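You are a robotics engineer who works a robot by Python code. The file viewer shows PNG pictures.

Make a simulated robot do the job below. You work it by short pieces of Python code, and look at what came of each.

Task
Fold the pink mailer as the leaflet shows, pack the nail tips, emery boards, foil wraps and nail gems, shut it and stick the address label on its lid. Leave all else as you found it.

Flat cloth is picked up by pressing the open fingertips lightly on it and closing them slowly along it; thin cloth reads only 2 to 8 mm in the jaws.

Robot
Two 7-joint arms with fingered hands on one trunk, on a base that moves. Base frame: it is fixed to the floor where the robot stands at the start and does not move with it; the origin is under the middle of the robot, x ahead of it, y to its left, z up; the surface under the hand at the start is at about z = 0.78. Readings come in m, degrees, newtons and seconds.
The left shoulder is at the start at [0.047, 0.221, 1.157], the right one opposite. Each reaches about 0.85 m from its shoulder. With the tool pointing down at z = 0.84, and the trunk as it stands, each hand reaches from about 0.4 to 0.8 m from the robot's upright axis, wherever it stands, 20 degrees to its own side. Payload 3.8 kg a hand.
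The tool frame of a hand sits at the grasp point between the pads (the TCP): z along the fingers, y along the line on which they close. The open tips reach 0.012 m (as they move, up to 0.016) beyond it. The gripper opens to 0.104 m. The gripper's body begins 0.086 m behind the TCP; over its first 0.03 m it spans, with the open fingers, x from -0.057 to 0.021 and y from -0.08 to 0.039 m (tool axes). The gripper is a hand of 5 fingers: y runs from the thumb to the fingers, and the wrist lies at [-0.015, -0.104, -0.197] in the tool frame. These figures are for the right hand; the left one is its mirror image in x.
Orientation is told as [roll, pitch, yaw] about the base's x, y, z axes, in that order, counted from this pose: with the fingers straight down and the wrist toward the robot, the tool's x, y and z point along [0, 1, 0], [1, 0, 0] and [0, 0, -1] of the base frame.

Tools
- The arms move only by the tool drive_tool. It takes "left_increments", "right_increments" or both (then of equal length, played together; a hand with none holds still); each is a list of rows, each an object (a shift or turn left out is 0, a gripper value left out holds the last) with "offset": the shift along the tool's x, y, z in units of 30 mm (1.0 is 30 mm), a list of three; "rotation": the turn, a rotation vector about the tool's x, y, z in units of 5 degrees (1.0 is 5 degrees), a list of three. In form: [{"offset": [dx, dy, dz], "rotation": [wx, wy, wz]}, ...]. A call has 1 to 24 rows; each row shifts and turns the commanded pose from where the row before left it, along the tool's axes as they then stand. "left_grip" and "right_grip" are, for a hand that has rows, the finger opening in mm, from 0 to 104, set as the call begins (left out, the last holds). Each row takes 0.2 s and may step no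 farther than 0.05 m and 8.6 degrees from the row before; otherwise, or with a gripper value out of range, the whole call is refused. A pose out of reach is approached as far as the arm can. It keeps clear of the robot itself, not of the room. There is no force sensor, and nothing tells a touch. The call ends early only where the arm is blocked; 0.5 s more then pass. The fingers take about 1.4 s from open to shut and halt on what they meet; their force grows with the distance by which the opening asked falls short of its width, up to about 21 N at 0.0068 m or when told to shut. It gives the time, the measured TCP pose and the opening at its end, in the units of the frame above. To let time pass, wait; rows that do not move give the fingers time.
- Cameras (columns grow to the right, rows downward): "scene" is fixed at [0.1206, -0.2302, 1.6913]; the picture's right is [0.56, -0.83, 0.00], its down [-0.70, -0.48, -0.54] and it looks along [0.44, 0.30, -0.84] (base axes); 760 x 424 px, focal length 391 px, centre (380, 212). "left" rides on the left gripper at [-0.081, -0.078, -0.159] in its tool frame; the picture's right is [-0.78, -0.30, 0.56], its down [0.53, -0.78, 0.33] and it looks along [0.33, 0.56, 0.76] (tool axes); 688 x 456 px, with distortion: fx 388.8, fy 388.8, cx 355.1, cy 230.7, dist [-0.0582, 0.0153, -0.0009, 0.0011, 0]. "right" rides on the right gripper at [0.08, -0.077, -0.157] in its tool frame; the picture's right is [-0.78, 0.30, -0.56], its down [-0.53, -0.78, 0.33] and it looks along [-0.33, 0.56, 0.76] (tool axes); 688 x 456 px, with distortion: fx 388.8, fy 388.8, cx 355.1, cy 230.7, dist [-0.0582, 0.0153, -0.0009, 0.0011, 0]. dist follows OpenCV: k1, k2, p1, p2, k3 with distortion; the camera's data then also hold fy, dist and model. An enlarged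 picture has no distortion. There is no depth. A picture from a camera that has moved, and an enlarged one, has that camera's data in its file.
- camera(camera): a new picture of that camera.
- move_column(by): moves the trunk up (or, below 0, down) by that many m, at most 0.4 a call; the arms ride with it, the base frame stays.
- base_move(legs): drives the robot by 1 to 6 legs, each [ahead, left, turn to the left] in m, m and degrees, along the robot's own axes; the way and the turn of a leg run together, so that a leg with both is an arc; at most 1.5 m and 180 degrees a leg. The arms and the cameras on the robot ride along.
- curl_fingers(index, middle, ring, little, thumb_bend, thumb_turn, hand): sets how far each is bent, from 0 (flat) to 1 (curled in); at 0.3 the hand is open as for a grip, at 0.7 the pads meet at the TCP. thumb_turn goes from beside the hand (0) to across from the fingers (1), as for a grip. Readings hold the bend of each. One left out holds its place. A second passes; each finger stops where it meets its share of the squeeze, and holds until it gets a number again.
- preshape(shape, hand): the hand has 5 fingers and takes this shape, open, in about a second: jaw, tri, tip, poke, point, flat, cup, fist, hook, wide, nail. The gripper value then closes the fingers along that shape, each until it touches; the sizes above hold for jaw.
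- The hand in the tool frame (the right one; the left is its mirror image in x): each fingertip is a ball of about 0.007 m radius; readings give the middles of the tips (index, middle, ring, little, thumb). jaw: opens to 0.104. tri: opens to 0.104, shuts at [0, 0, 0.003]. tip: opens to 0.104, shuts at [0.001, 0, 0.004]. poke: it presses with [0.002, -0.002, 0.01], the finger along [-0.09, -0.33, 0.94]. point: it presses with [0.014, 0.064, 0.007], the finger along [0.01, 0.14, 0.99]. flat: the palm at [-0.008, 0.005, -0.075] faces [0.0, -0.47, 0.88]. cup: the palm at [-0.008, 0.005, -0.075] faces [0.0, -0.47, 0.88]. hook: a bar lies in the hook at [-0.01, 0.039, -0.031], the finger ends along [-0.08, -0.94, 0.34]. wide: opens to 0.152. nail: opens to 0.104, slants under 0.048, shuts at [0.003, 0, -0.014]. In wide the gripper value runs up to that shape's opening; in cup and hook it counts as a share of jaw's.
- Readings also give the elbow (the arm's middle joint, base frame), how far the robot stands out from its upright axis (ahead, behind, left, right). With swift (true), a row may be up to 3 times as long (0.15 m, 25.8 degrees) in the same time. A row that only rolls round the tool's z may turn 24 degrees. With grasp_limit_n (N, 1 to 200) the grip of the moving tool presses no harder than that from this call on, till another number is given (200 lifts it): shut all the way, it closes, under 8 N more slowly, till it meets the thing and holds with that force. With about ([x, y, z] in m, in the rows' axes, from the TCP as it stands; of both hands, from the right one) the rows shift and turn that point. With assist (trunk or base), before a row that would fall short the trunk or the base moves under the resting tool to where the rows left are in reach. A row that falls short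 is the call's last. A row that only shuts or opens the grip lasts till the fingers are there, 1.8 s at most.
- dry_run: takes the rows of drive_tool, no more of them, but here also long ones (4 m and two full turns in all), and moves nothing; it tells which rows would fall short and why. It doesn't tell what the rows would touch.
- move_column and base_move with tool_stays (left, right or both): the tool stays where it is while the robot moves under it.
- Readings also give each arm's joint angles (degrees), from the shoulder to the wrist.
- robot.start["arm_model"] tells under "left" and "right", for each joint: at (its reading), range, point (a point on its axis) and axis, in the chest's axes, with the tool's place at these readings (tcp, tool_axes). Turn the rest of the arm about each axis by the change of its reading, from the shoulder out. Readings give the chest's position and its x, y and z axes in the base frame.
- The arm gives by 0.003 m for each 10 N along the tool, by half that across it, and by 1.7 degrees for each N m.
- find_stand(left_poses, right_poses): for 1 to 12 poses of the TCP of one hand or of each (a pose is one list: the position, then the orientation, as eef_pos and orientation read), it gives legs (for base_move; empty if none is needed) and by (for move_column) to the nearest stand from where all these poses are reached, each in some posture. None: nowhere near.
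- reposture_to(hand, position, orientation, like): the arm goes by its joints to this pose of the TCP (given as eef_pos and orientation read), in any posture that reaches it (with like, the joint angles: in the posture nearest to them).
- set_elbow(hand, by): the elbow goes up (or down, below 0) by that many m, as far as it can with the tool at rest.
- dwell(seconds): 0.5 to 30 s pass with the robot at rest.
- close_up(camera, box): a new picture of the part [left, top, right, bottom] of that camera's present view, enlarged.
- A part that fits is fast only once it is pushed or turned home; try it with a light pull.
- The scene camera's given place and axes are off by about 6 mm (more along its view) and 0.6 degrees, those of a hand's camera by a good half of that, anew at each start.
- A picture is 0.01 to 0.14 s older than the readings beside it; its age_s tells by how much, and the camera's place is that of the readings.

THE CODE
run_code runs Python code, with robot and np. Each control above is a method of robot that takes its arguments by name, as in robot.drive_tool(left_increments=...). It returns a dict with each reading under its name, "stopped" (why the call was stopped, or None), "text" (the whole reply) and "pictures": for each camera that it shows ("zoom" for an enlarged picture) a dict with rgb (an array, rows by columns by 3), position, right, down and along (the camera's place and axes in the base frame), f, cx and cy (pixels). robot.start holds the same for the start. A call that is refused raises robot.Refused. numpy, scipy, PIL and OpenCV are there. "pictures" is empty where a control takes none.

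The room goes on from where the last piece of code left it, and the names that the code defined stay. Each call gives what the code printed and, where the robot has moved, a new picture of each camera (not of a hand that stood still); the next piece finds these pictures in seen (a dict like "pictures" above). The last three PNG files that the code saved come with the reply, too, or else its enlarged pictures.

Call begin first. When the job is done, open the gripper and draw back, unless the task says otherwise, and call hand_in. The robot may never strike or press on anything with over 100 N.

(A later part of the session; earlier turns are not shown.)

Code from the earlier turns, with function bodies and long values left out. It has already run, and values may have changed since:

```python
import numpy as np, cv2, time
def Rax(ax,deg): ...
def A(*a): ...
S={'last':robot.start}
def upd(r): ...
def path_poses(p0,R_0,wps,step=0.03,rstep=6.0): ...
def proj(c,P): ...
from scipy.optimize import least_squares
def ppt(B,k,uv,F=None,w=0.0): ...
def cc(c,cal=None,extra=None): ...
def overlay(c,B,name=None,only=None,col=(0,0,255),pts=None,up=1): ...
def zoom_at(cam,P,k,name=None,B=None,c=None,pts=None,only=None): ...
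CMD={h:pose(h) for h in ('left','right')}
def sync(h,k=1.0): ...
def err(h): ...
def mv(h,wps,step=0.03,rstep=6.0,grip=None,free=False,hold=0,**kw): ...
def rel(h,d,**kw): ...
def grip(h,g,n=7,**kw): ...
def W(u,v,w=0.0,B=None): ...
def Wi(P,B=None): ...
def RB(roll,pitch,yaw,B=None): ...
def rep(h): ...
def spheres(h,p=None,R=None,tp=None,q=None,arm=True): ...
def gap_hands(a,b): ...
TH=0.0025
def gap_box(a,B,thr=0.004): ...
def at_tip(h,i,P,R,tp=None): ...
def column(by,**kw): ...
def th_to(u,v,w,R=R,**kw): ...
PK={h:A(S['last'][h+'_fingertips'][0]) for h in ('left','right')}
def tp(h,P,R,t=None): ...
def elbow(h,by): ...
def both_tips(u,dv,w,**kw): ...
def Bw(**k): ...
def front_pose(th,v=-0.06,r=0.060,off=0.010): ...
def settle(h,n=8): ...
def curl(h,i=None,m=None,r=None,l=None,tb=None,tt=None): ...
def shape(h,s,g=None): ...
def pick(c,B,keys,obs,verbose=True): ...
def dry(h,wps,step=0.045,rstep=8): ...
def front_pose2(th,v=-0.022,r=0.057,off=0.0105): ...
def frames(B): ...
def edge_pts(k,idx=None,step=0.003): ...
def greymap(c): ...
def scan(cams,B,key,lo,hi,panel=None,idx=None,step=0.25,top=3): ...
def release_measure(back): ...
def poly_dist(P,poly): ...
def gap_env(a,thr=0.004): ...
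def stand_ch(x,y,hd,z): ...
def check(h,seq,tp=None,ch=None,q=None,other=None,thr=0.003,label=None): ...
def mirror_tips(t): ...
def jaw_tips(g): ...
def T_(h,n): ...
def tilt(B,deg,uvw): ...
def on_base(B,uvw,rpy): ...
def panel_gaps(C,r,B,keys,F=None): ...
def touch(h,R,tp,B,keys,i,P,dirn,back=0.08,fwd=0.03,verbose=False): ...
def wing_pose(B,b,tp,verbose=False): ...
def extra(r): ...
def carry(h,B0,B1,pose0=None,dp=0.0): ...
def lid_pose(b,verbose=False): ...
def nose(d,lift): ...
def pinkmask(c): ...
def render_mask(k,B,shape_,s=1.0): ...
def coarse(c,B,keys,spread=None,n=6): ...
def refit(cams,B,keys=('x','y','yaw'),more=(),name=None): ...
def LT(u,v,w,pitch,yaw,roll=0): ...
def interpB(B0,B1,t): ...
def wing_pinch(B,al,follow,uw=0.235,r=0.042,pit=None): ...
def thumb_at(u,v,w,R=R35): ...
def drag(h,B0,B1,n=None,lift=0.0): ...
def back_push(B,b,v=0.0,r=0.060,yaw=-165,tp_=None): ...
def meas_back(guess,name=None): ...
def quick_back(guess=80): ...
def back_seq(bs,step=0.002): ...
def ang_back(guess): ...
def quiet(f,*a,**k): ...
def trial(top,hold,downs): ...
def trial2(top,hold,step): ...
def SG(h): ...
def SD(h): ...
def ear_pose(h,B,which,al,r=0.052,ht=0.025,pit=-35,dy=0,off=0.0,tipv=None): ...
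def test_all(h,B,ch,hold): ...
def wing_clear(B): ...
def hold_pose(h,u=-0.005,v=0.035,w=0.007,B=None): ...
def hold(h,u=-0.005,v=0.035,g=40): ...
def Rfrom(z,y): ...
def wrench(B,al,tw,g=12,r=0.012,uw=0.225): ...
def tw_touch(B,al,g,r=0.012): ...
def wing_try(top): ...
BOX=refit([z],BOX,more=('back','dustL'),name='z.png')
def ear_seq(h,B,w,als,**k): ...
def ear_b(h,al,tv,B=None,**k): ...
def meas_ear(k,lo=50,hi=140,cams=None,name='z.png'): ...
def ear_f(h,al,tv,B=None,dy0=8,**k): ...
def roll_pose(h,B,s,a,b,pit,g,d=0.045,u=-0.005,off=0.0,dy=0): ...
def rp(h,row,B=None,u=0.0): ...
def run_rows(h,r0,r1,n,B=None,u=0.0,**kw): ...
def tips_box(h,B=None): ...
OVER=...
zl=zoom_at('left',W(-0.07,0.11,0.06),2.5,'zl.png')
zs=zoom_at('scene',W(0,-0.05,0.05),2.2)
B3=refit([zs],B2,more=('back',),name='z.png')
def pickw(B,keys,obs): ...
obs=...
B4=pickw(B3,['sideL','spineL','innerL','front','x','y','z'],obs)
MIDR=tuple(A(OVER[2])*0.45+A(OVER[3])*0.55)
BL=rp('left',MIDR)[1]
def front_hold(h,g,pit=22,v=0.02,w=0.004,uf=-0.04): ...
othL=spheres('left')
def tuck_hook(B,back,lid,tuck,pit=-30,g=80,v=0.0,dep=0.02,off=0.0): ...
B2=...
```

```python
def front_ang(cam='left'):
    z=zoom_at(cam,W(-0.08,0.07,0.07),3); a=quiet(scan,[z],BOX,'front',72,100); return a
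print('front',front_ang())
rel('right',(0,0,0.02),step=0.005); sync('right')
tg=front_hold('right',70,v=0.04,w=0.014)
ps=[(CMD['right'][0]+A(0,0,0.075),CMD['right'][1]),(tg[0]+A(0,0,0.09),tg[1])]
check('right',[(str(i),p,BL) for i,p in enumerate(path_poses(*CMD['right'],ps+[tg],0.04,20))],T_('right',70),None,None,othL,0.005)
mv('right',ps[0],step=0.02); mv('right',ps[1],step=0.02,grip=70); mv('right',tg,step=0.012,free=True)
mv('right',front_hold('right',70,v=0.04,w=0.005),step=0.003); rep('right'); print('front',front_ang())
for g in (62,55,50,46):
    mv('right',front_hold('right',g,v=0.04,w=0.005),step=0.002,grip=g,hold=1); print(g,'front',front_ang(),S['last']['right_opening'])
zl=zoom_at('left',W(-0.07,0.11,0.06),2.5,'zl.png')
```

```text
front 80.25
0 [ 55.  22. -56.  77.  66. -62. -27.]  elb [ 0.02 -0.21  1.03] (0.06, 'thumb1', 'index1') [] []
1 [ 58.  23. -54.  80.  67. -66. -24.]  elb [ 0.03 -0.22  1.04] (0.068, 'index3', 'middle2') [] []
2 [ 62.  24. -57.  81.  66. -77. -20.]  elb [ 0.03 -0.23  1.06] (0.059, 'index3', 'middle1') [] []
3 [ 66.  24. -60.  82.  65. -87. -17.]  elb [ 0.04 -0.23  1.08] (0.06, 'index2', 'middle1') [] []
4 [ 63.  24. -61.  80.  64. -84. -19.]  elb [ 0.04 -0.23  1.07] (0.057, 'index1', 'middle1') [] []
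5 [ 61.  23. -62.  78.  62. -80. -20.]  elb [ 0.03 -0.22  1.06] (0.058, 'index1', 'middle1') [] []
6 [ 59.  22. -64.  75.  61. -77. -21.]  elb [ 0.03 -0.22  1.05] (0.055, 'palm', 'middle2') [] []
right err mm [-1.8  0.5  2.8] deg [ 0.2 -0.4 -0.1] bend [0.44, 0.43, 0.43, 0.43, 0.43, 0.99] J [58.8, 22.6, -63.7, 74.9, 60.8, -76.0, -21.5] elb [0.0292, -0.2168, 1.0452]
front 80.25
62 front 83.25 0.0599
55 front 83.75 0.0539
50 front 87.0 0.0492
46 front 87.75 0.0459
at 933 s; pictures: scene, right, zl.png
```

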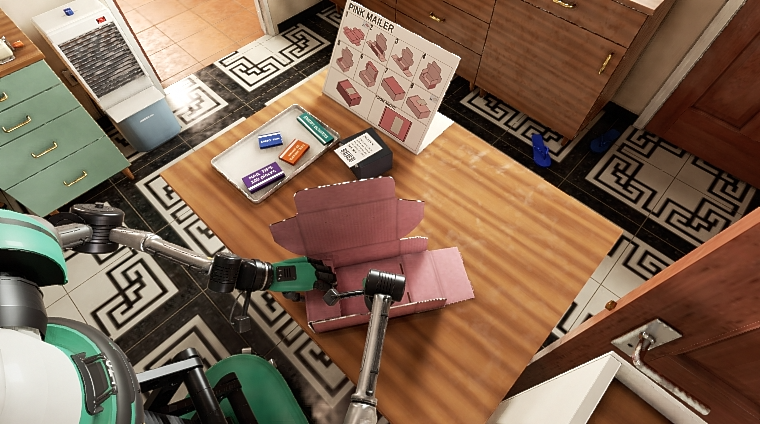

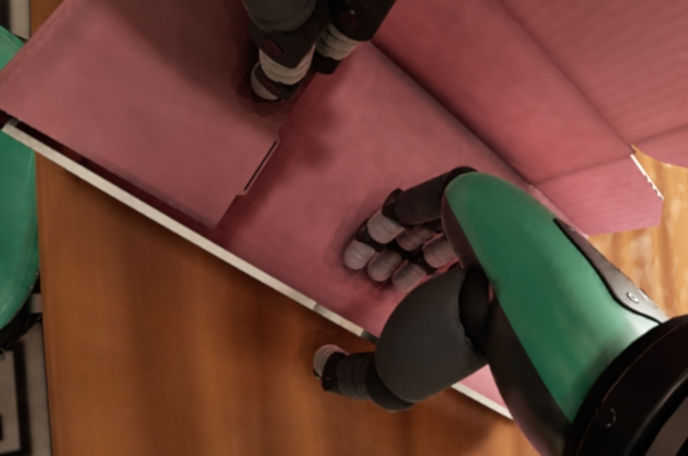

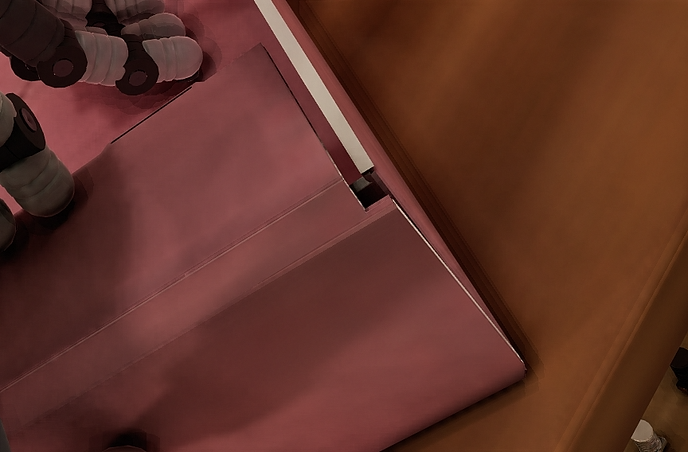

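```python
mv('right',front_hold('right',43,v=0.04,w=0.005),step=0.002,grip=43,hold=3); print('front',front_ang())
mv('right',front_hold('right',70,v=0.04,w=0.016),step=0.01,grip=70,hold=3); print('front',front_ang())
zl=zoom_at('left',W(-0.07,0.11,0.06),2.5,'zl.png')
zs=zoom_at('scene',W(0,-0.05,0.05),2.2); B3=refit([zs],BL,more=('back',),name='z.png')
```

```text
front 88.25
front 87.75
{'x': 0.3806, 'y': -0.0041, 'yaw': 46.2216, 'back': 80.1574} n 48 med 0.23
at 936 s; pictures: scene, right, zl.png, z.png
```

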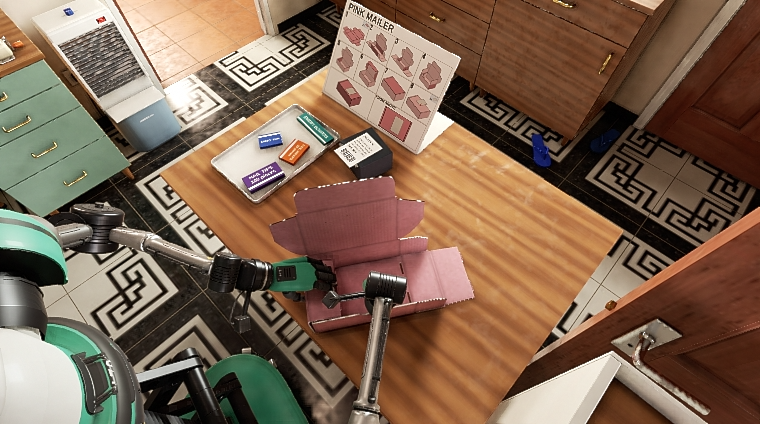

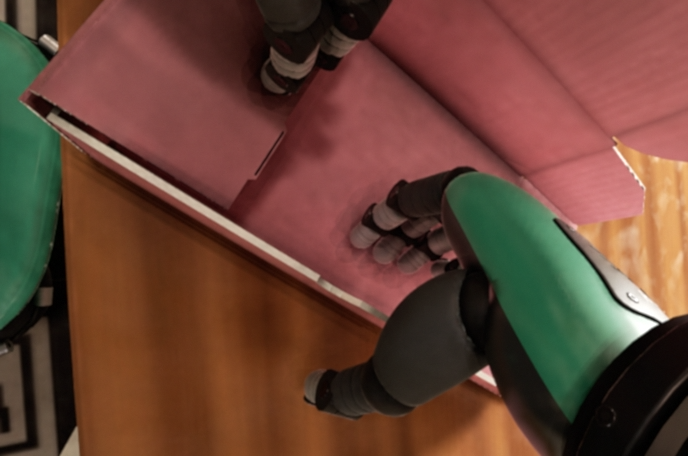

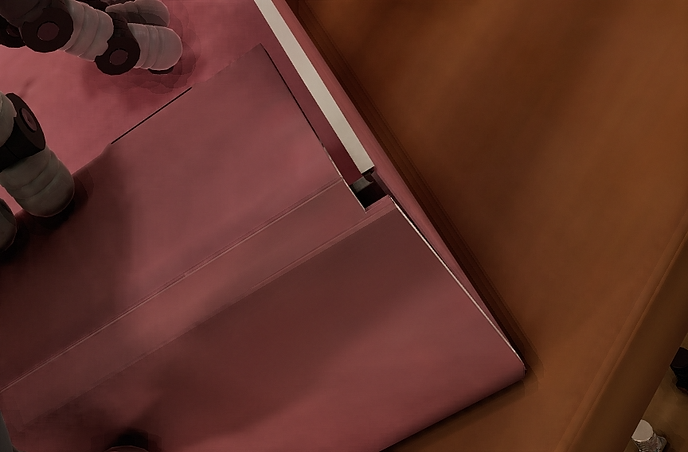

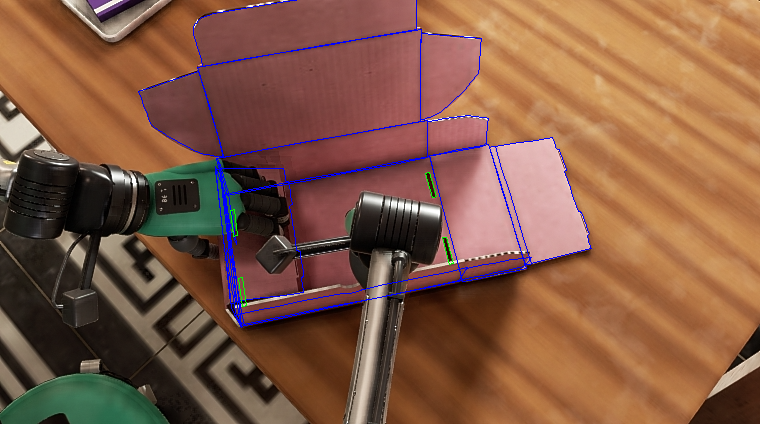

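```python
for k in ('x','y','yaw','back'): BOX[k]=B3[k]
BOX['front']=89; BL=rp('left',MIDR)[1]; uh=Rax('z',BOX['yaw'])[:,0]; vh=Rax('z',BOX['yaw'])[:,1]
tg,_=tuck_hook(BL,80,0,0,pit=-15,v=-0.0,dep=0.022,off=0.018)
w1=(CMD['right'][0]+A(0,0,0.10),CMD['right'][1]); w2=(tg[0]-uh*0.09+A(0,0,0.045),tg[1]); w3=(tg[0]+A(0,0,0.045),tg[1])
check('right',[(str(i),p,BL) for i,p in enumerate(path_poses(*CMD['right'],[w1,w2,w3,tg],0.05,20))],T_('right',80),None,None,othL,0.01)
if dry('right',[w1,w2,w3,tg]):
    mv('right',w1,step=0.015); mv('right',[w2,w3],grip=80,free=True); mv('right',tg,step=0.015,free=True)
    for a in ((81,0,0),(84,3,1),(88,7,3)):
        mv('right',tuck_hook(BL,*a,pit=-15,dep=0.022)[0],step=0.008); print(a,quiet(ang_back,85))
    zs=zoom_at('scene',W(0,0.0,0.1),2.2,'z.png',dict(BL,back=88,lid=7,tuck=3))
```

```text
0 [ 63.  24. -61.  79.  63. -83. -19.]  elb [ 0.03 -0.23  1.06] (0.057, 'index1', 'middle1') [] []
1 [ 67.  24. -59.  82.  66. -88. -17.]  elb [ 0.04 -0.23  1.08] (0.061, 'index2', 'middle1') [] []
2 [ 66.  26. -55.  88.  68. -85. -16.]  elb [ 0.04 -0.24  1.08] (0.066, 'index3', 'middle1') [] []
3 [ 65.  26. -50.  92.  70. -81. -14.]  elb [ 0.03 -0.24  1.08] (0.092, 'index3', 'middle1') [] []
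4 [ 64.  26. -46.  95.  72. -77. -13.]  elb [ 0.03 -0.24  1.08] (0.121, 'thumb3', 'index1') [] []
5 [ 64.  25. -43.  97.  73. -71. -12.]  elb [ 0.03 -0.24  1.08] (0.136, 'thumb3', 'palm') [] []
6 [ 67.  18. -46.  89.  70. -70. -13.]  elb [ 0.06 -0.21  1.08] (0.136, 'thumb3', 'middle1') [] []
7 [ 71.  10. -48.  80.  68. -68. -14.]  elb [ 0.08 -0.18  1.1 ] (0.144, 'thumb3', 'ring1') [] []
8 [ 66.  11. -50.  80.  67. -64. -16.]  elb [ 0.07 -0.18  1.08] (0.11, 'thumb3', 'ring1') [] ['tuck:little3(out) 9']
right 11 every row is in reach
(81, 0, 0) 84.5
(84, 3, 1) 88.25
(88, 7, 3) 91.5
at 945 s; pictures: scene, right, z.png
```

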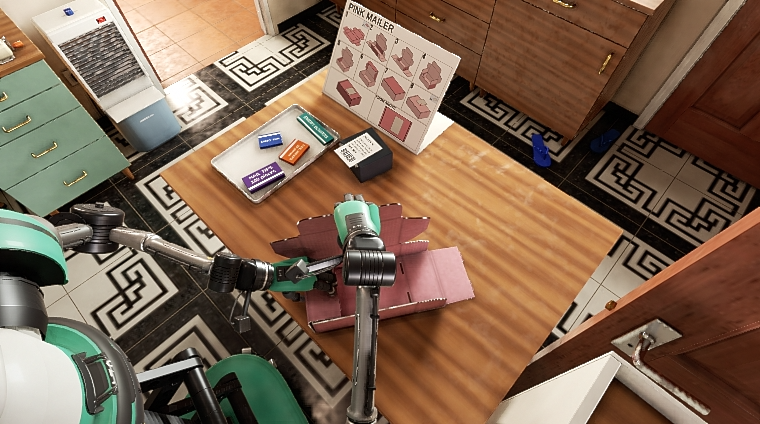

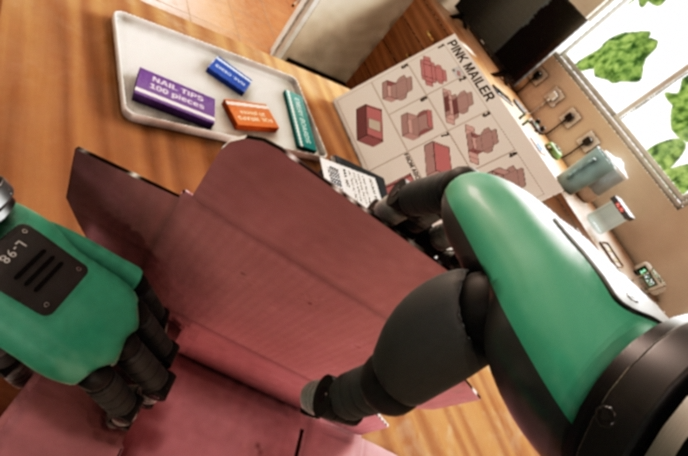

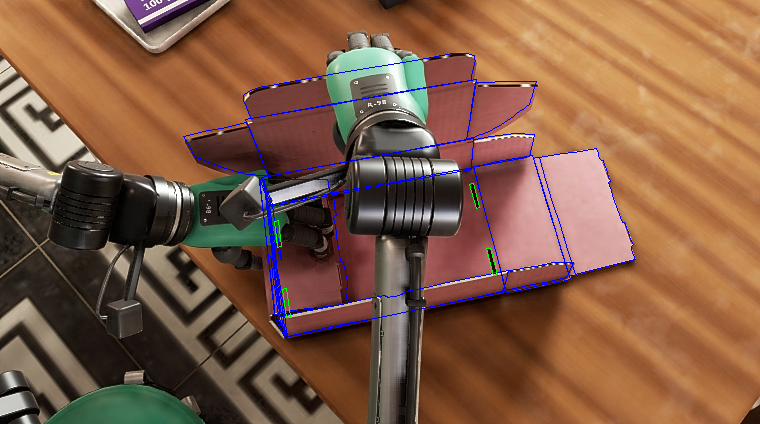

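```python
mv('right',tuck_hook(BL,86.5,5,2,pit=-15,dep=0.022)[0],step=0.004)
zs=zoom_at('scene',W(0,-0.05,0.08),2.2); B3=refit([zs],dict(BL,back=90,lid=5,tuck=2),more=('back','lid'),name='z.png')
for k in ('x','y','yaw','back','lid'): BOX[k]=B3[k]
def roll_steps(h,rows,lim=4.0):
    for r in rows:
        mv(h,rp(h,r)[0],step=0.004,rstep=2.5,grip=float(r[4]),hold=1); e=err(h)[0]
        print(np.round(r[:5],0),'err',e.round(1),'open %.1f'%(S['last'][h+'_opening']*1000),tips_box(h)[[1,4],1:].tolist())
        if e[2]>lim: print('resists'); return False
    return True
def lerp(a,b,n): return [tuple(A(a)*(1-t)+A(b)*t) for t in np.linspace(0,1,n+1)[1:]]
ok=roll_steps('left',[MIDR]+lerp(MIDR,OVER[3],2)+lerp(OVER[3],OVER[4],4))
zl=zoom_at('left',W(-0.07,0.11,0.06),2.5,'zl.png')
```

```text
{'x': 0.381, 'y': -0.0043, 'yaw': 46.3487, 'back': 88.6301, 'lid': 5.1951} n 54 med 0.18
[ 90.  58.  51. -16.  56.] err [-0.1 -0.8  0.2] open 54.4 [[0.0619, 0.0654], [0.1296, 0.0476]]
[ 90.  61.  53. -13.  55.] err [-1.1 -0.6  0.2] open 51.8 [[0.0636, 0.0612], [0.1277, 0.0474]]
[ 90.  64.  56. -10.  53.] err [-1.3 -2.5  1.3] open 49.8 [[0.0637, 0.0564], [0.1265, 0.0459]]
[90. 67. 59. -8. 50.] err [-0.5 -0.8  0.2] open 48.5 [[0.0674, 0.0498], [0.1278, 0.042]]
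[90. 70. 62. -5. 46.] err [-0.4 -1.3  1. ] open 40.4 [[0.0692, 0.0434], [0.1264, 0.0397]]
[90. 74. 65. -2. 42.] err [-0.7  0.  -0.2] open 42.9 [[0.0724, 0.0379], [0.1296, 0.0361]]
[90. 77. 68.  0. 39.] err [0.3 0.1 0.8] open 35.8 [[0.0777, 0.0331], [0.1244, 0.0351]]
at 952 s; pictures: scene, right, left, z.png, zl.png
```

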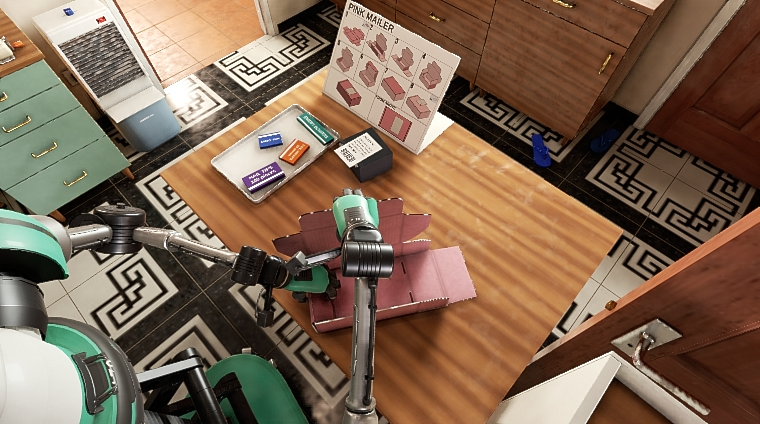

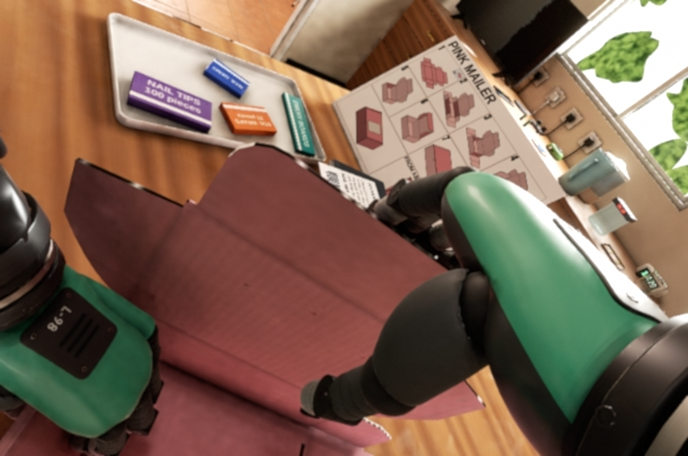

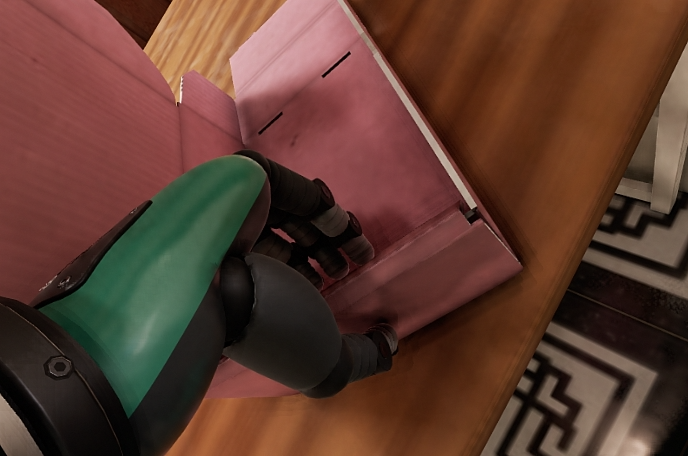

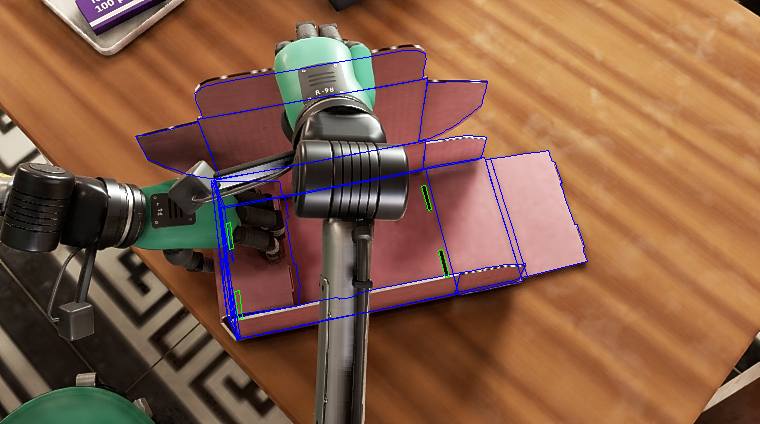

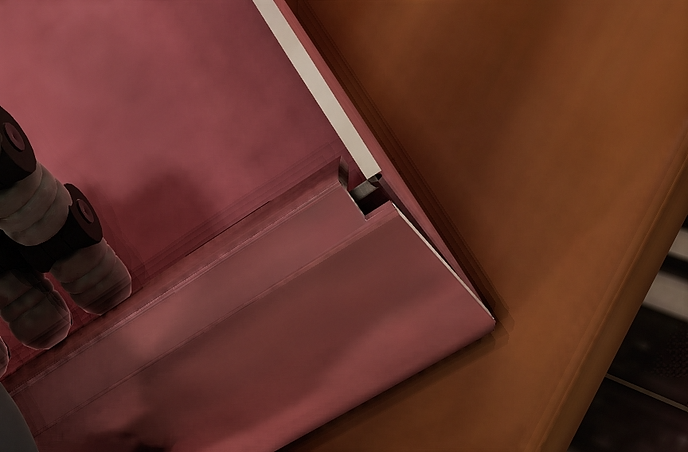

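```python
def upd_box(Bm,more=('back','lid'),P=None,k=2.2):
    zs=zoom_at('scene',W(0,-0.03,0.08) if P is None else P,k); B3=refit([zs],Bm,more=more,name='z.png')
    for k_ in ('x','y','yaw')+tuple(more): BOX[k_]=B3[k_]
upd_box(dict(rp('left',OVER[4])[1],tuck=2))
ok=roll_steps('left',lerp(OVER[4],OVER[5],3))
zl=zoom_at('left',W(-0.07,0.11,0.06),2.5,'zl0.png')
if ok: ok=roll_steps('left',lerp(OVER[5],OVER[6],3))
zl=zoom_at('left',W(-0.07,0.11,0.06),2.5,'zl.png')
```

```text
{'x': 0.3838, 'y': -0.008, 'yaw': 46.5673, 'back': 88.33, 'lid': 5.5089} n 47 med 0.2
[90. 80. 72.  0. 34.] err [-0.2 -0.6 -0.1] open 31.4 [[0.0816, 0.0279], [0.126, 0.0296]]
[90. 82. 76.  0. 28.] err [-1.6 -0.2  1.5] open 27.6 [[0.088, 0.0249], [0.128, 0.0268]]
[90. 85. 80.  0. 23.] err [-0.5  0.  -0.1] open 19.4 [[0.0942, 0.0213], [0.1235, 0.0223]]
[90. 87. 83.  0. 18.] err [-0.5  0.2  0.3] open 17.4 [[0.0956, 0.0183], [0.1298, 0.02]]
[90. 88. 87.  0. 14.] err [ 0.1 -0.9 -0.5] open 10.3 [[0.1004, 0.0161], [0.1267, 0.0163]]
[90. 90. 90.  0.  9.] err [-0.4 -0.7  0.2] open 8.6 [[0.104, 0.0165], [0.1274, 0.0165]]
at 960 s; pictures: scene, left, z.png, zl0.png, zl.png
```

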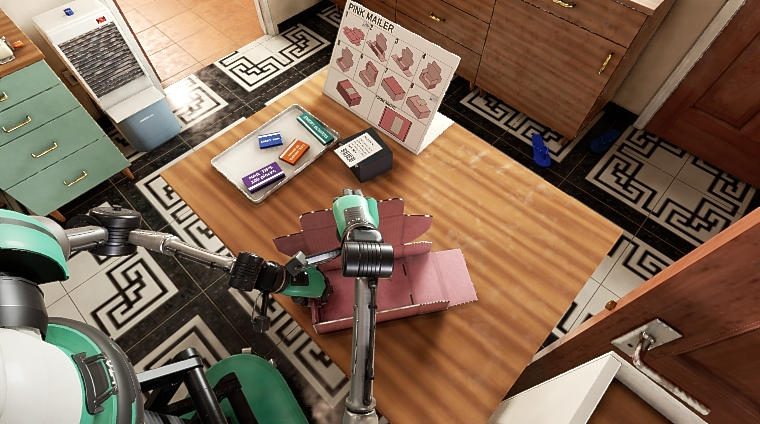

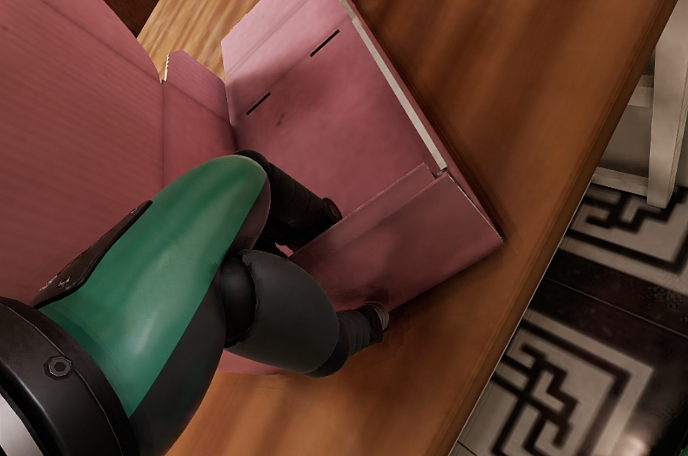

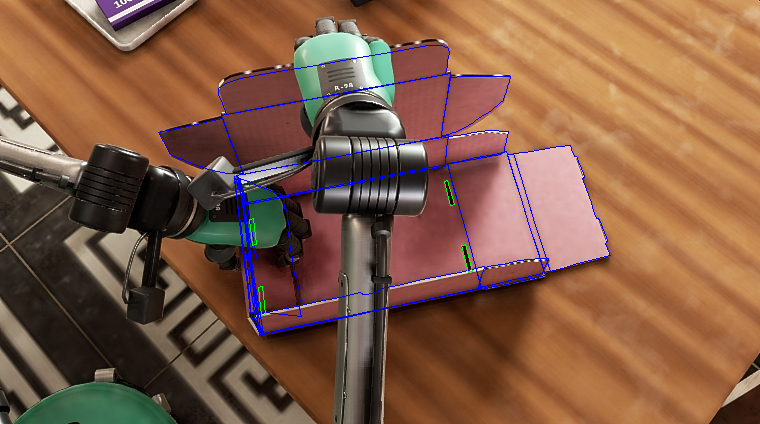

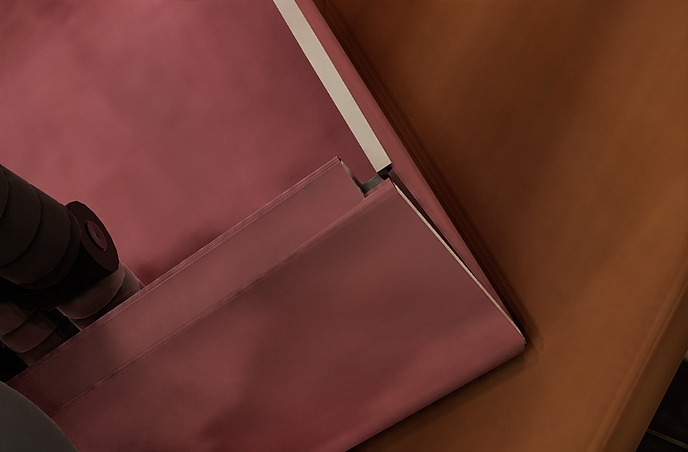

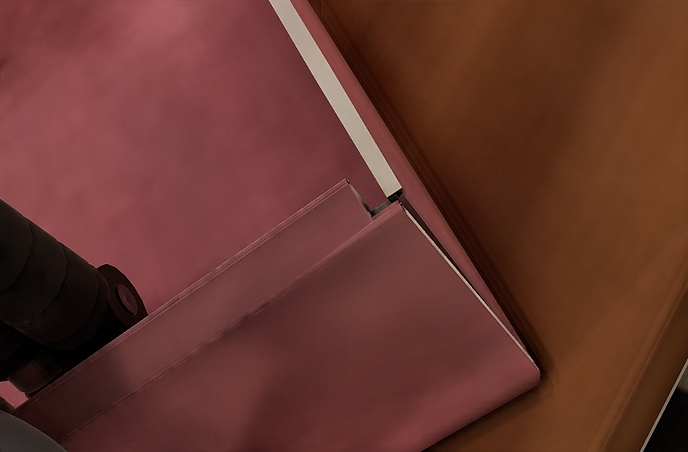

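```python
grip('left',0,5); print(S['last']['left_opening']); rep('left')
grip('left',45,6)
zl=zoom_at('left',W(-0.07,0.11,0.06),2.5,'zl.png')
rel('left',(0,0,0.085),step=0.015,free=True)
mv('right',tuck_hook(BL,84,0,0,pit=-15,dep=0.022,off=0.01)[0],step=0.008); rel('right',(0,0,0.045),step=0.015,free=True)
BOX.update(sideL=90,spineL=90,innerL=90,fearL=90,bearL=90,lid=0,tuck=0,dustL=-7)
upd_box(BOX,more=('back','lid'))
zr=zoom_at('right',W(0,0.11,0.03),2.5,'zr.png')
```

```text
0.007
left err mm [-0.8 -0.6 -0.3] deg [-0.1  0.2 -0.4] bend [0.69, 0.69, 0.68, 0.7, 0.67, 1.0] J [25.6, 34.9, -51.9, 117.0, 17.1, -68.9, 36.1] elb [0.1369, 0.4631, 0.9685]
{'x': 0.378, 'y': -0.0075, 'yaw': 45.4427, 'back': 88.0231, 'lid': 4.3132} n 56 med 0.2
at 968 s; pictures: scene, right, left, zl.png, z.png, zr.png
```

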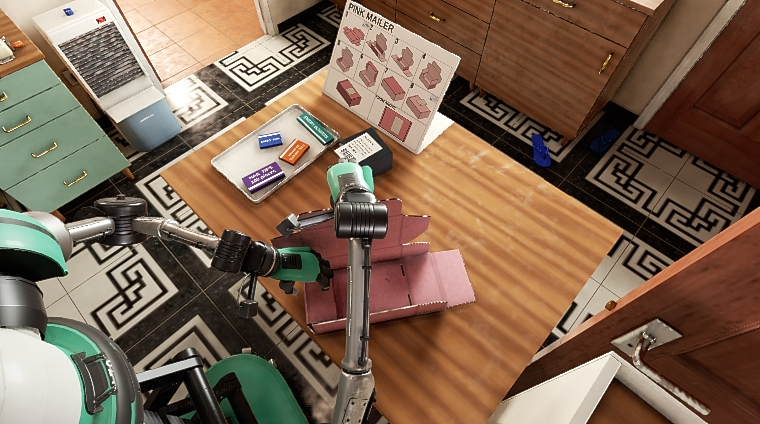

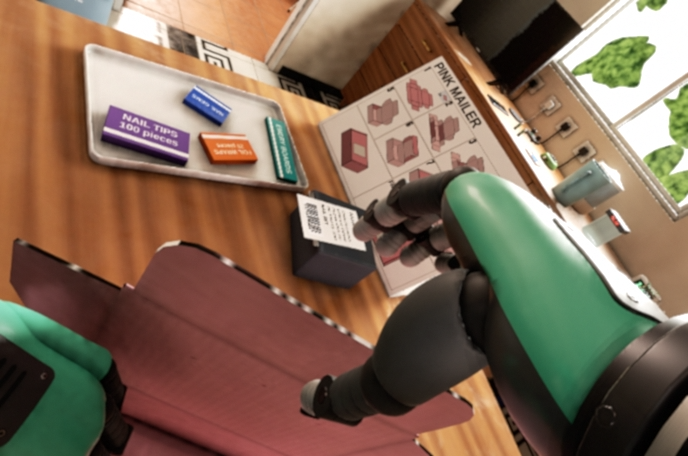

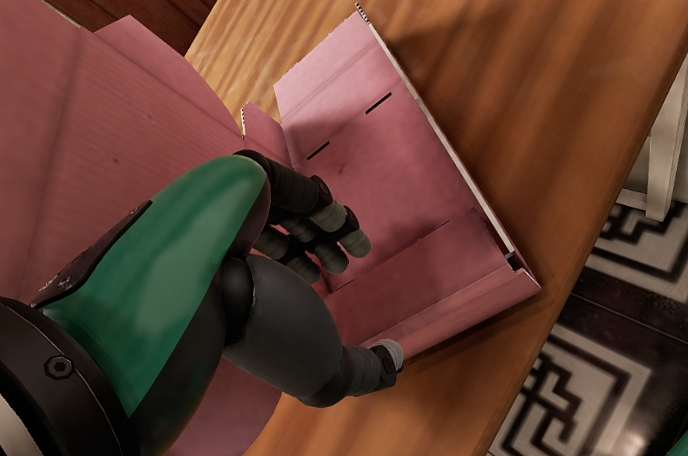

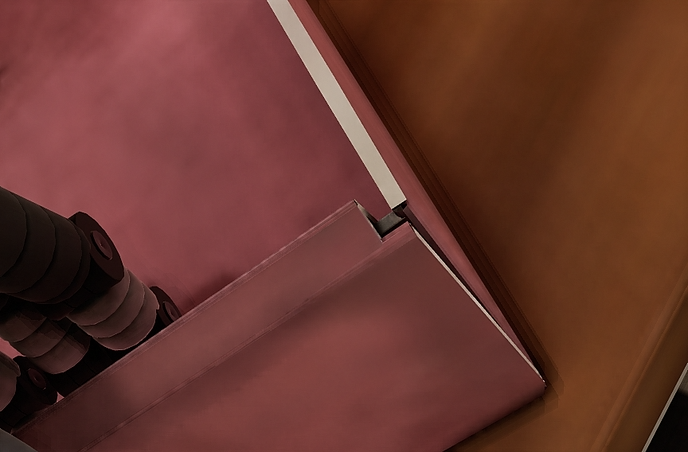

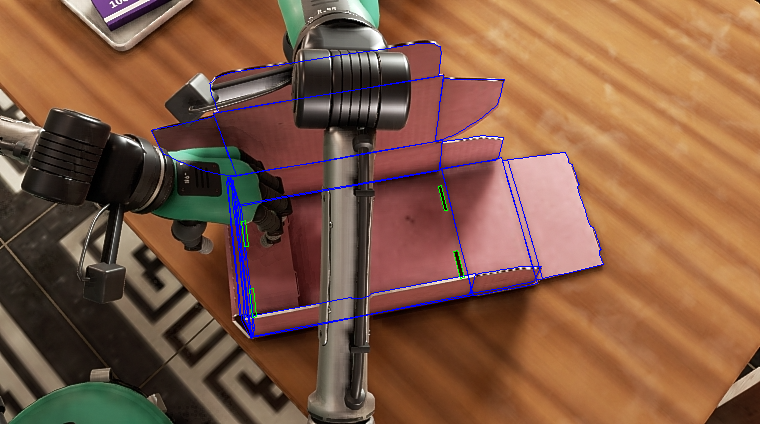

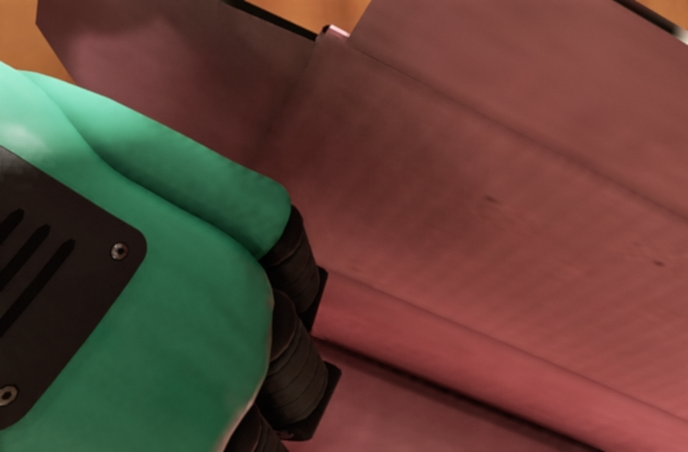

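```python
zl=zoom_at('left',W(-0.07,0.10,0.05),4,'zl.png'); z=zoom_at('scene',W(-0.04,0.10,0.05),7,'z.png'); zl6=zoom_at('left',W(-0.073,0.12,0.074),10,'zl6.png')
```

```text
at 968 s; pictures: zl.png, z.png, zl6.png
```

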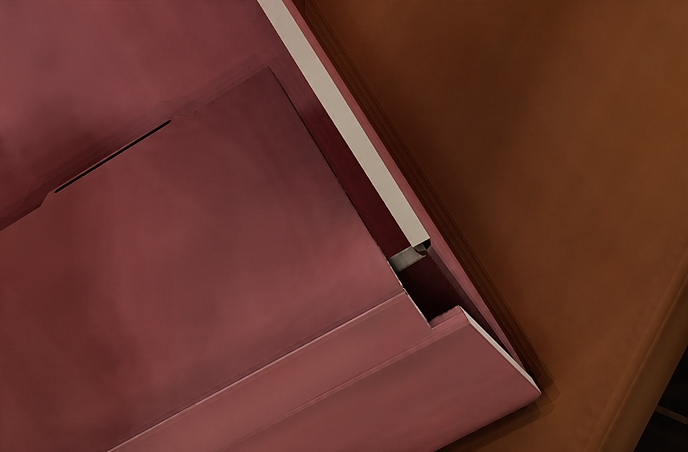

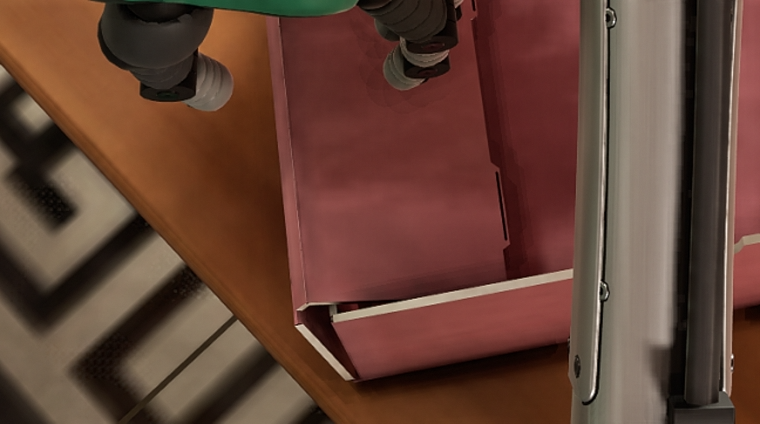

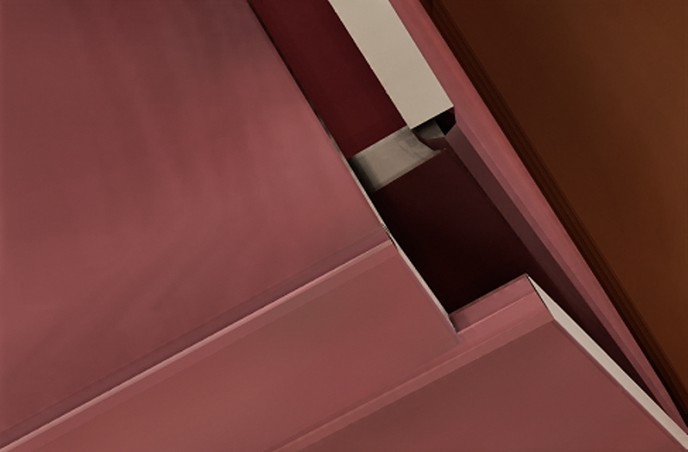

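```python
obs=[('sideL',(-0.077,0.192),(298,326),z,-TH/2),('sideL',(-0.077,0.12),(352,379),z,-TH/2),('spineL',(-0.073,0.199),(307,306),z,-TH/2),('innerL',(-0.053,0.272),(509,243),z,-TH),('innerL',(-0.027,0.272),(500,168),z,-TH),
 ('sideL',(-0.077,0.192),(462,309),zl,-TH/2),('spineL',(-0.073,0.199),(405,290),zl,-TH),('innerL',(-0.07,0.269),(270,66),zl,-TH),('sideL',(-0.077,0.12),(540,392),zl,-TH/2)]
B4=pickw(dict(BOX,sideL=80,spineL=50,innerL=80),['sideL','spineL','innerL','x','y'],obs)
def press_pose(h,s,u=-0.052,v=0.115,ht=0.0733,pit=-38,dy=0):
    return tp(h,W(u,s*v,ht-0.0013+0.007),RB(0,pit,dy))
tgL,BLp=rp('left',OVER[6],u=0.004); othL=spheres('left',*tgL,tp=T_('left',10),arm=True)
for pit,dy in ((-38,0),(-30,0),(-30,15),(-38,15)):
    check('right',[(str((pit,dy)),press_pose('right',1,pit=pit,dy=dy),BLp)],T_('right','poke'),None,None,othL,0.008)
print(PK, T_('right','poke'))
```

```text
{'sideL': 84.9553, 'spineL': 39.2956, 'innerL': 90.9163, 'x': 0.3772, 'y': -0.009} [ 2.4  3.1  1.3  8.9  2.3  2.2  1.   6.  -0.6  4.  -2.7  1.8 -1.3  3.1 -3.8  0.2 -0.7  0.4]
(-38, 0) [  7.  38. -34. 115.  85. -30. -54.]  elb [-0.18 -0.23  0.96] (0.016, 'middle1', 'palm') [] ['fearL:index3(in) 5', 'sideL:index3(in) 2', 'spineL:index3(out) -0', 'innerL:index3(in) 1']
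(-30, 0) [ 24.  48. -51. 118.  70. -26. -28.]  elb [-0.15 -0.28  1.01] (0.009, 'middle1', 'palm') [] ['fearL:index3(in) 5', 'sideL:index3(in) 2', 'spineL:index3(out) -0', 'innerL:index3(in) 1']
(-30, 15) [ 19.  35. -35. 108.  89. -50. -58.]  elb [-0.13 -0.23  0.97] (0.006, 'middle1', 'palm') [] ['fearL:index3(in) 5', 'sideL:index3(in) 2', 'spineL:index3(out) -0', 'innerL:index3(in) 1']
(-38, 15) [ 10.  27. -25. 105.  93. -56. -70.]  elb [-0.15 -0.19  0.94] (0.013, 'middle1', 'palm') [] ['fearL:index3(in) 5', 'sideL:index3(in) 2', 'spineL:index3(out) -0', 'innerL:index3(in) 1']
{'left': array([-0.0023,  0.0002,  0.0035]), 'right': array([ 0.0022, -0.0003,  0.0036])} [[ 0.0022 -0.0003  0.0036]
 [-0.0092 -0.0031 -0.0418]
 [-0.0246 -0.0073 -0.0512]
 [-0.0376 -0.0082 -0.0577]
 [ 0.0114  0.0012 -0.0386]]
at 968 s; pictures: none, as the robot has not moved
```

```python
BOX['x']=0.3776; BOX['y']=-0.0082
tgL,BLp=rp('left',OVER[6],u=0.010); othL=spheres('left',*tgL,tp=T_('left',14),arm=True); print(gap_box(othL,BLp,0.012))
for pit,dy in ((-45,0),(-45,10),(-52,10)):
    check('right',[(str((pit,dy)),press_pose('right',1,u=-0.057,pit=pit,dy=dy),BLp)],T_('right','poke'),None,None,othL,0.008)
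uh=Rax('z',BOX['yaw'])[:,0]; vh=Rax('z',BOX['yaw'])[:,1]
pr=press_pose('right',1,u=-0.057,pit=-45,dy=8)
w1=(CMD['right'][0]-uh*0.16+A(0,0,0.0),CMD['right'][1]); w2=(W(-0.10,0.02,0.16),pr[1]); w3=(pr[0]+A(0,0,0.025)-uh*0.025,pr[1])
check('right',[(str(i),p,BOX) for i,p in enumerate(path_poses(*CMD['right'],[w1,w2,w3],0.05,20))],T_('right',80),None,None,spheres('left'),0.01)
dry('right',[w1,w2,w3,pr])
```

```text
['base:index3(in) 8', 'fearL:thumb3(out) 5', 'bearL:thumb3(out) 6', 'sideL:thumb3(out) 1', 'spineL:thumb1(out) 11', 'innerL:index3(out) 2']
(-45, 0) [ -3.  27. -21. 113.  94. -39. -73.]  elb [-0.21 -0.17  0.93] (0.031, 'index2', 'thumb1') [] ['fearL:index3(in) 4', 'sideL:index3(in) 2', 'spineL:index3(out) -0', 'innerL:index3(in) 1']
(-45, 10) [  2.  23. -18. 106.  97. -54. -77.]  elb [-0.18 -0.16  0.93] (0.029, 'middle1', 'palm') [] ['fearL:index3(in) 4', 'sideL:index3(in) 2', 'spineL:index3(out) -0', 'innerL:index3(in) 1']
(-52, 10) [ -1.  12. -10. 102.  98. -63. -86.]  elb [-0.18 -0.11  0.91] (0.033, 'index3', 'thumb1') [] ['fearL:index3(in) 4', 'sideL:index3(in) 2', 'spineL:index3(out) -0', 'innerL:index3(in) 1']
0 [ 66.  21. -44.  94.  71. -71. -12.]  elb [ 0.05 -0.23  1.08] (0.1, 'thumb3', 'palm') [] []
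1 [ 62.  28. -41. 101.  74. -72. -12.]  elb [ 0.02 -0.25  1.07] (0.104, 'thumb3', 'palm') [] []
2 [ 59.  34. -38. 107.  77. -73. -13.]  elb [-0.01 -0.27  1.07] (0.116, 'index3', 'palm') [] []
3 [ 55.  40. -33. 112.  82. -74. -14.]  elb [-0.04 -0.29  1.07] (0.117, 'index3', 'palm') [] []
4 [ 39.  43. -27. 114.  87. -62. -28.]  elb [-0.09 -0.29  1.03] (0.086, 'index3', 'palm') [] []
5 [ 24.  40. -20. 111.  96. -55. -47.]  elb [-0.13 -0.26  0.99] (0.064, 'index3', 'palm') [] []
6 [ 14.  33. -14. 103. 107. -58. -69.]  elb [-0.15 -0.22  0.96] (0.056, 'index3', 'index1') [] []
7 [  9.  32. -15. 107. 105. -55. -70.]  elb [-0.17 -0.22  0.95] (0.033, 'index3', 'index1') [] []
8 [  4.  32. -16. 111. 103. -52. -72.]  elb [-0.19 -0.2   0.95] (0.023, 'middle2', 'index1') [] []
9 [ -1.  31. -17. 113. 101. -49. -74.]  elb [-0.2  -0.19  0.94] (0.022, 'index2', 'thumb1') [] []
right 12 every row is in reach
at 968 s; pictures: scene
```

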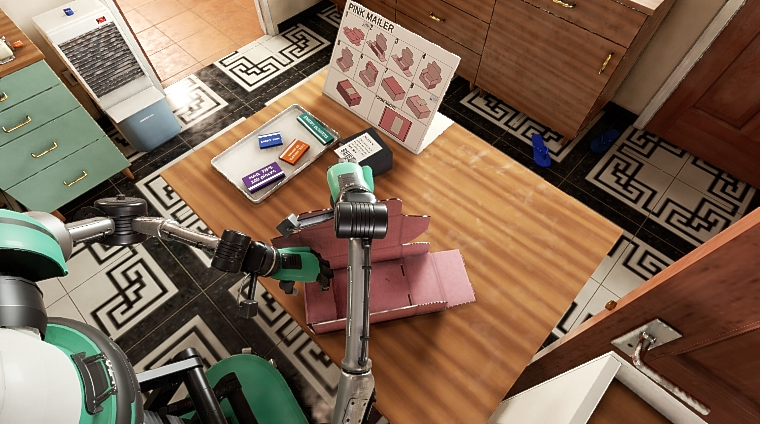

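```python
RE=[(87,40,84,-5,66,0.05,0.008,0),(90,44,90,-2,50,0.052,0,0),(90,48,102,0,37,0.054,0,0),(90,52,114,0,24,0.055,0,0),(90,56,120,0,13,0.056,0,0)]
def roll_steps(h,rows,lim=4.0,u=0.0):
    for r in rows:
        mv(h,rp(h,r,u=u)[0],step=0.005,rstep=2.5,grip=float(r[4]),hold=1); e=err(h)[0]
        print(np.round(r[:5],0),'err',e.round(1),'open %.1f'%(S['last'][h+'_opening']*1000),tips_box(h)[[1,4],1:].tolist())
        if e[2]>lim: print('resists'); return False
    return True
mv('left',rp('left',RE[0],u=0.01)[0],step=0.012,grip=66,free=True)
roll_steps('left',sum([lerp(a,b,2) for a,b in zip(RE[:-1],RE[1:])],[]),u=0.01)
w1=(CMD['right'][0]-uh*0.11,RB(0,-25,8)); 
mv('right',w1,free=True); print(S['last']['right_elbow']); shape('right','poke')
wm=(W(-0.075,0.01,0.24),RB(0,-42,10)); mv('right',wm,free=True); print(S['last']['right_elbow'])
mv('right',w2,free=True); print(S['last']['right_elbow'])
upd_box(rp('left',RE[-1])[1],more=('back','lid'))
```

```text
[88. 42. 87. -4. 58.] err [-0.1 -0.5  0.9] open 57.2 [[0.0701, 0.0556], [0.1413, 0.053]]
[90. 44. 90. -2. 50.] err [-0.9 -1.4  2.5] open 50.0 [[0.072, 0.0483], [0.1367, 0.0464]]
[90. 46. 96. -1. 44.] err [-0.1 -1.5  0.3] open 35.2 [[0.0783, 0.0401], [0.1254, 0.0395]]
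[ 90.  48. 102.   0.  37.] err [ 0.6 -0.7  0.3] open 36.0 [[0.08, 0.0341], [0.1289, 0.0347]]
[ 90.  50. 108.   0.  30.] err [-0.3 -0.4  0.6] open 29.0 [[0.0881, 0.029], [0.1254, 0.0309]]
[ 90.  52. 114.   0.  24.] err [ 1.1 -1.4  1.6] open 19.6 [[0.0933, 0.0261], [0.1247, 0.0273]]
[ 90.  54. 117.   0.  18.] err [ 0.2 -1.9  0.5] open 19.7 [[0.0959, 0.0215], [0.13, 0.0234]]
[ 90.  56. 120.   0.  13.] err [-0.3 -1.8  0.4] open 14.1 [[0.1025, 0.0206], [0.1221, 0.0239]]
[-0.0168, -0.2605, 1.0486]
[-0.098, -0.25, 0.9929]
[-0.148, -0.2312, 0.962]
{'x': 0.3805, 'y': -0.0071, 'yaw': 46.6397, 'back': 85.9801, 'lid': 3.2639} n 61 med 0.23
at 983 s; pictures: scene, right, left, z.png
```

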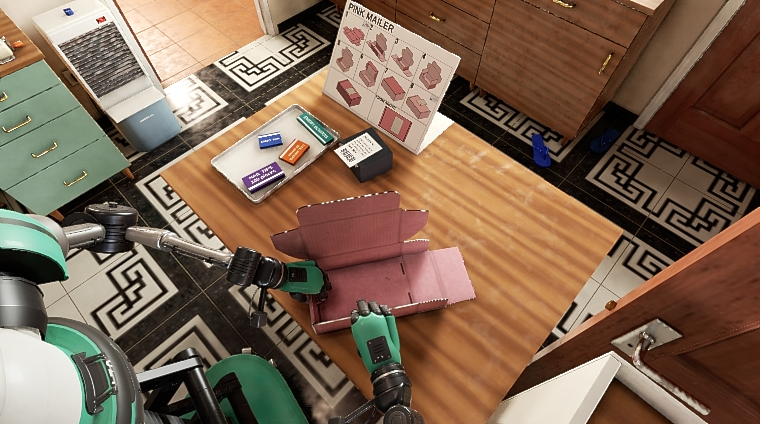

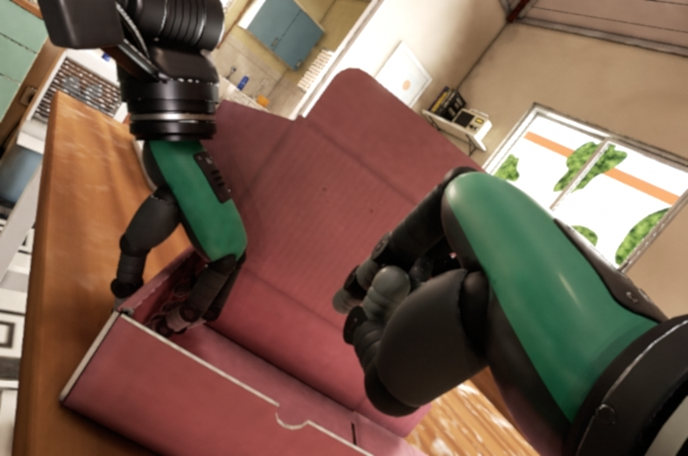

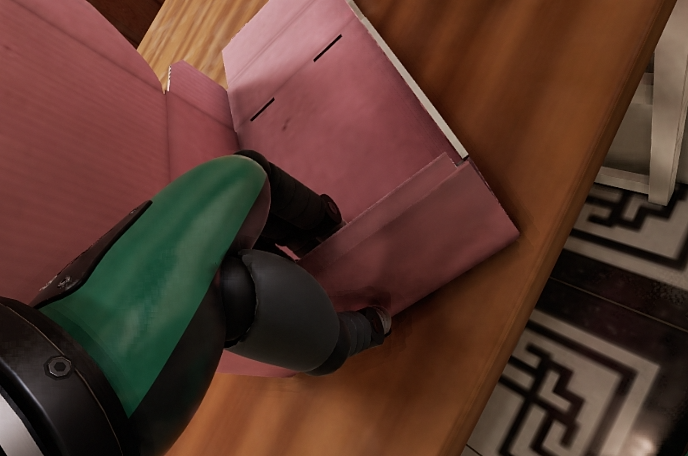

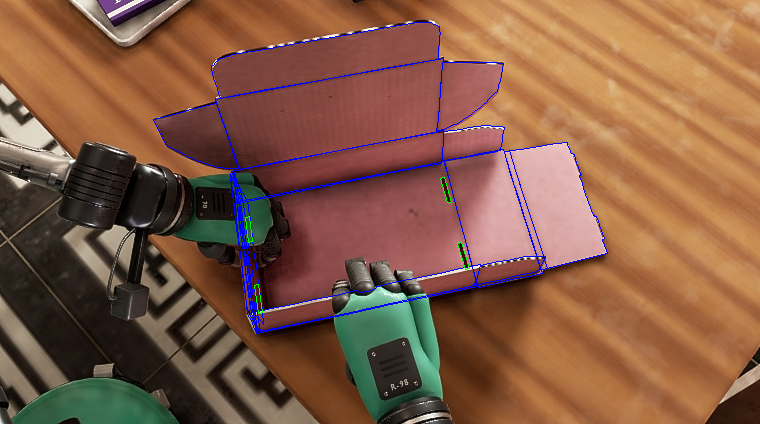

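```python
settle('right'); PKR=A(S['last']['right_fingertips'][0]); print(PKR, S['last']['right_bend'])
def press_pose(h,s,u=-0.057,v=0.115,ht=0.0733,pit=-45,dy=8,tv=None):
    return at_tip(h,0,W(u,s*v,ht-0.0013+0.007),RB(0,pit,dy),PKR if tv is None else tv)
uh=Rax('z',BOX['yaw'])[:,0]; vh=Rax('z',BOX['yaw'])[:,1]
pr=press_pose('right',1,ht=0.088)
mv('right',[(pr[0]+A(0,0,0.015)-uh*0.03,pr[1])],step=0.02); mv('right',pr,step=0.008,free=True); print(S['last']['right_elbow'],tips_box('right')[0],gap_hands(spheres('left'),spheres('right')))
zl=zoom_at('left',W(-0.06,0.115,0.075),4,'zl.png'); zr=zoom_at('right',W(-0.06,0.115,0.07),3,'zr.png',rp('left',RE[-1])[1],only=['sideL','spineL','innerL','front'])
```

```text
[0.0033 0.     0.003 ] [0.71, 0.93, 0.95, 0.96, 1.0, 1.0]
[-0.1758, -0.1928, 0.9399] [-0.0566  0.1152  0.0936] (0.027, 'thumb1', 'index2')
at 987 s; pictures: scene, right, zl.png, zr.png
```

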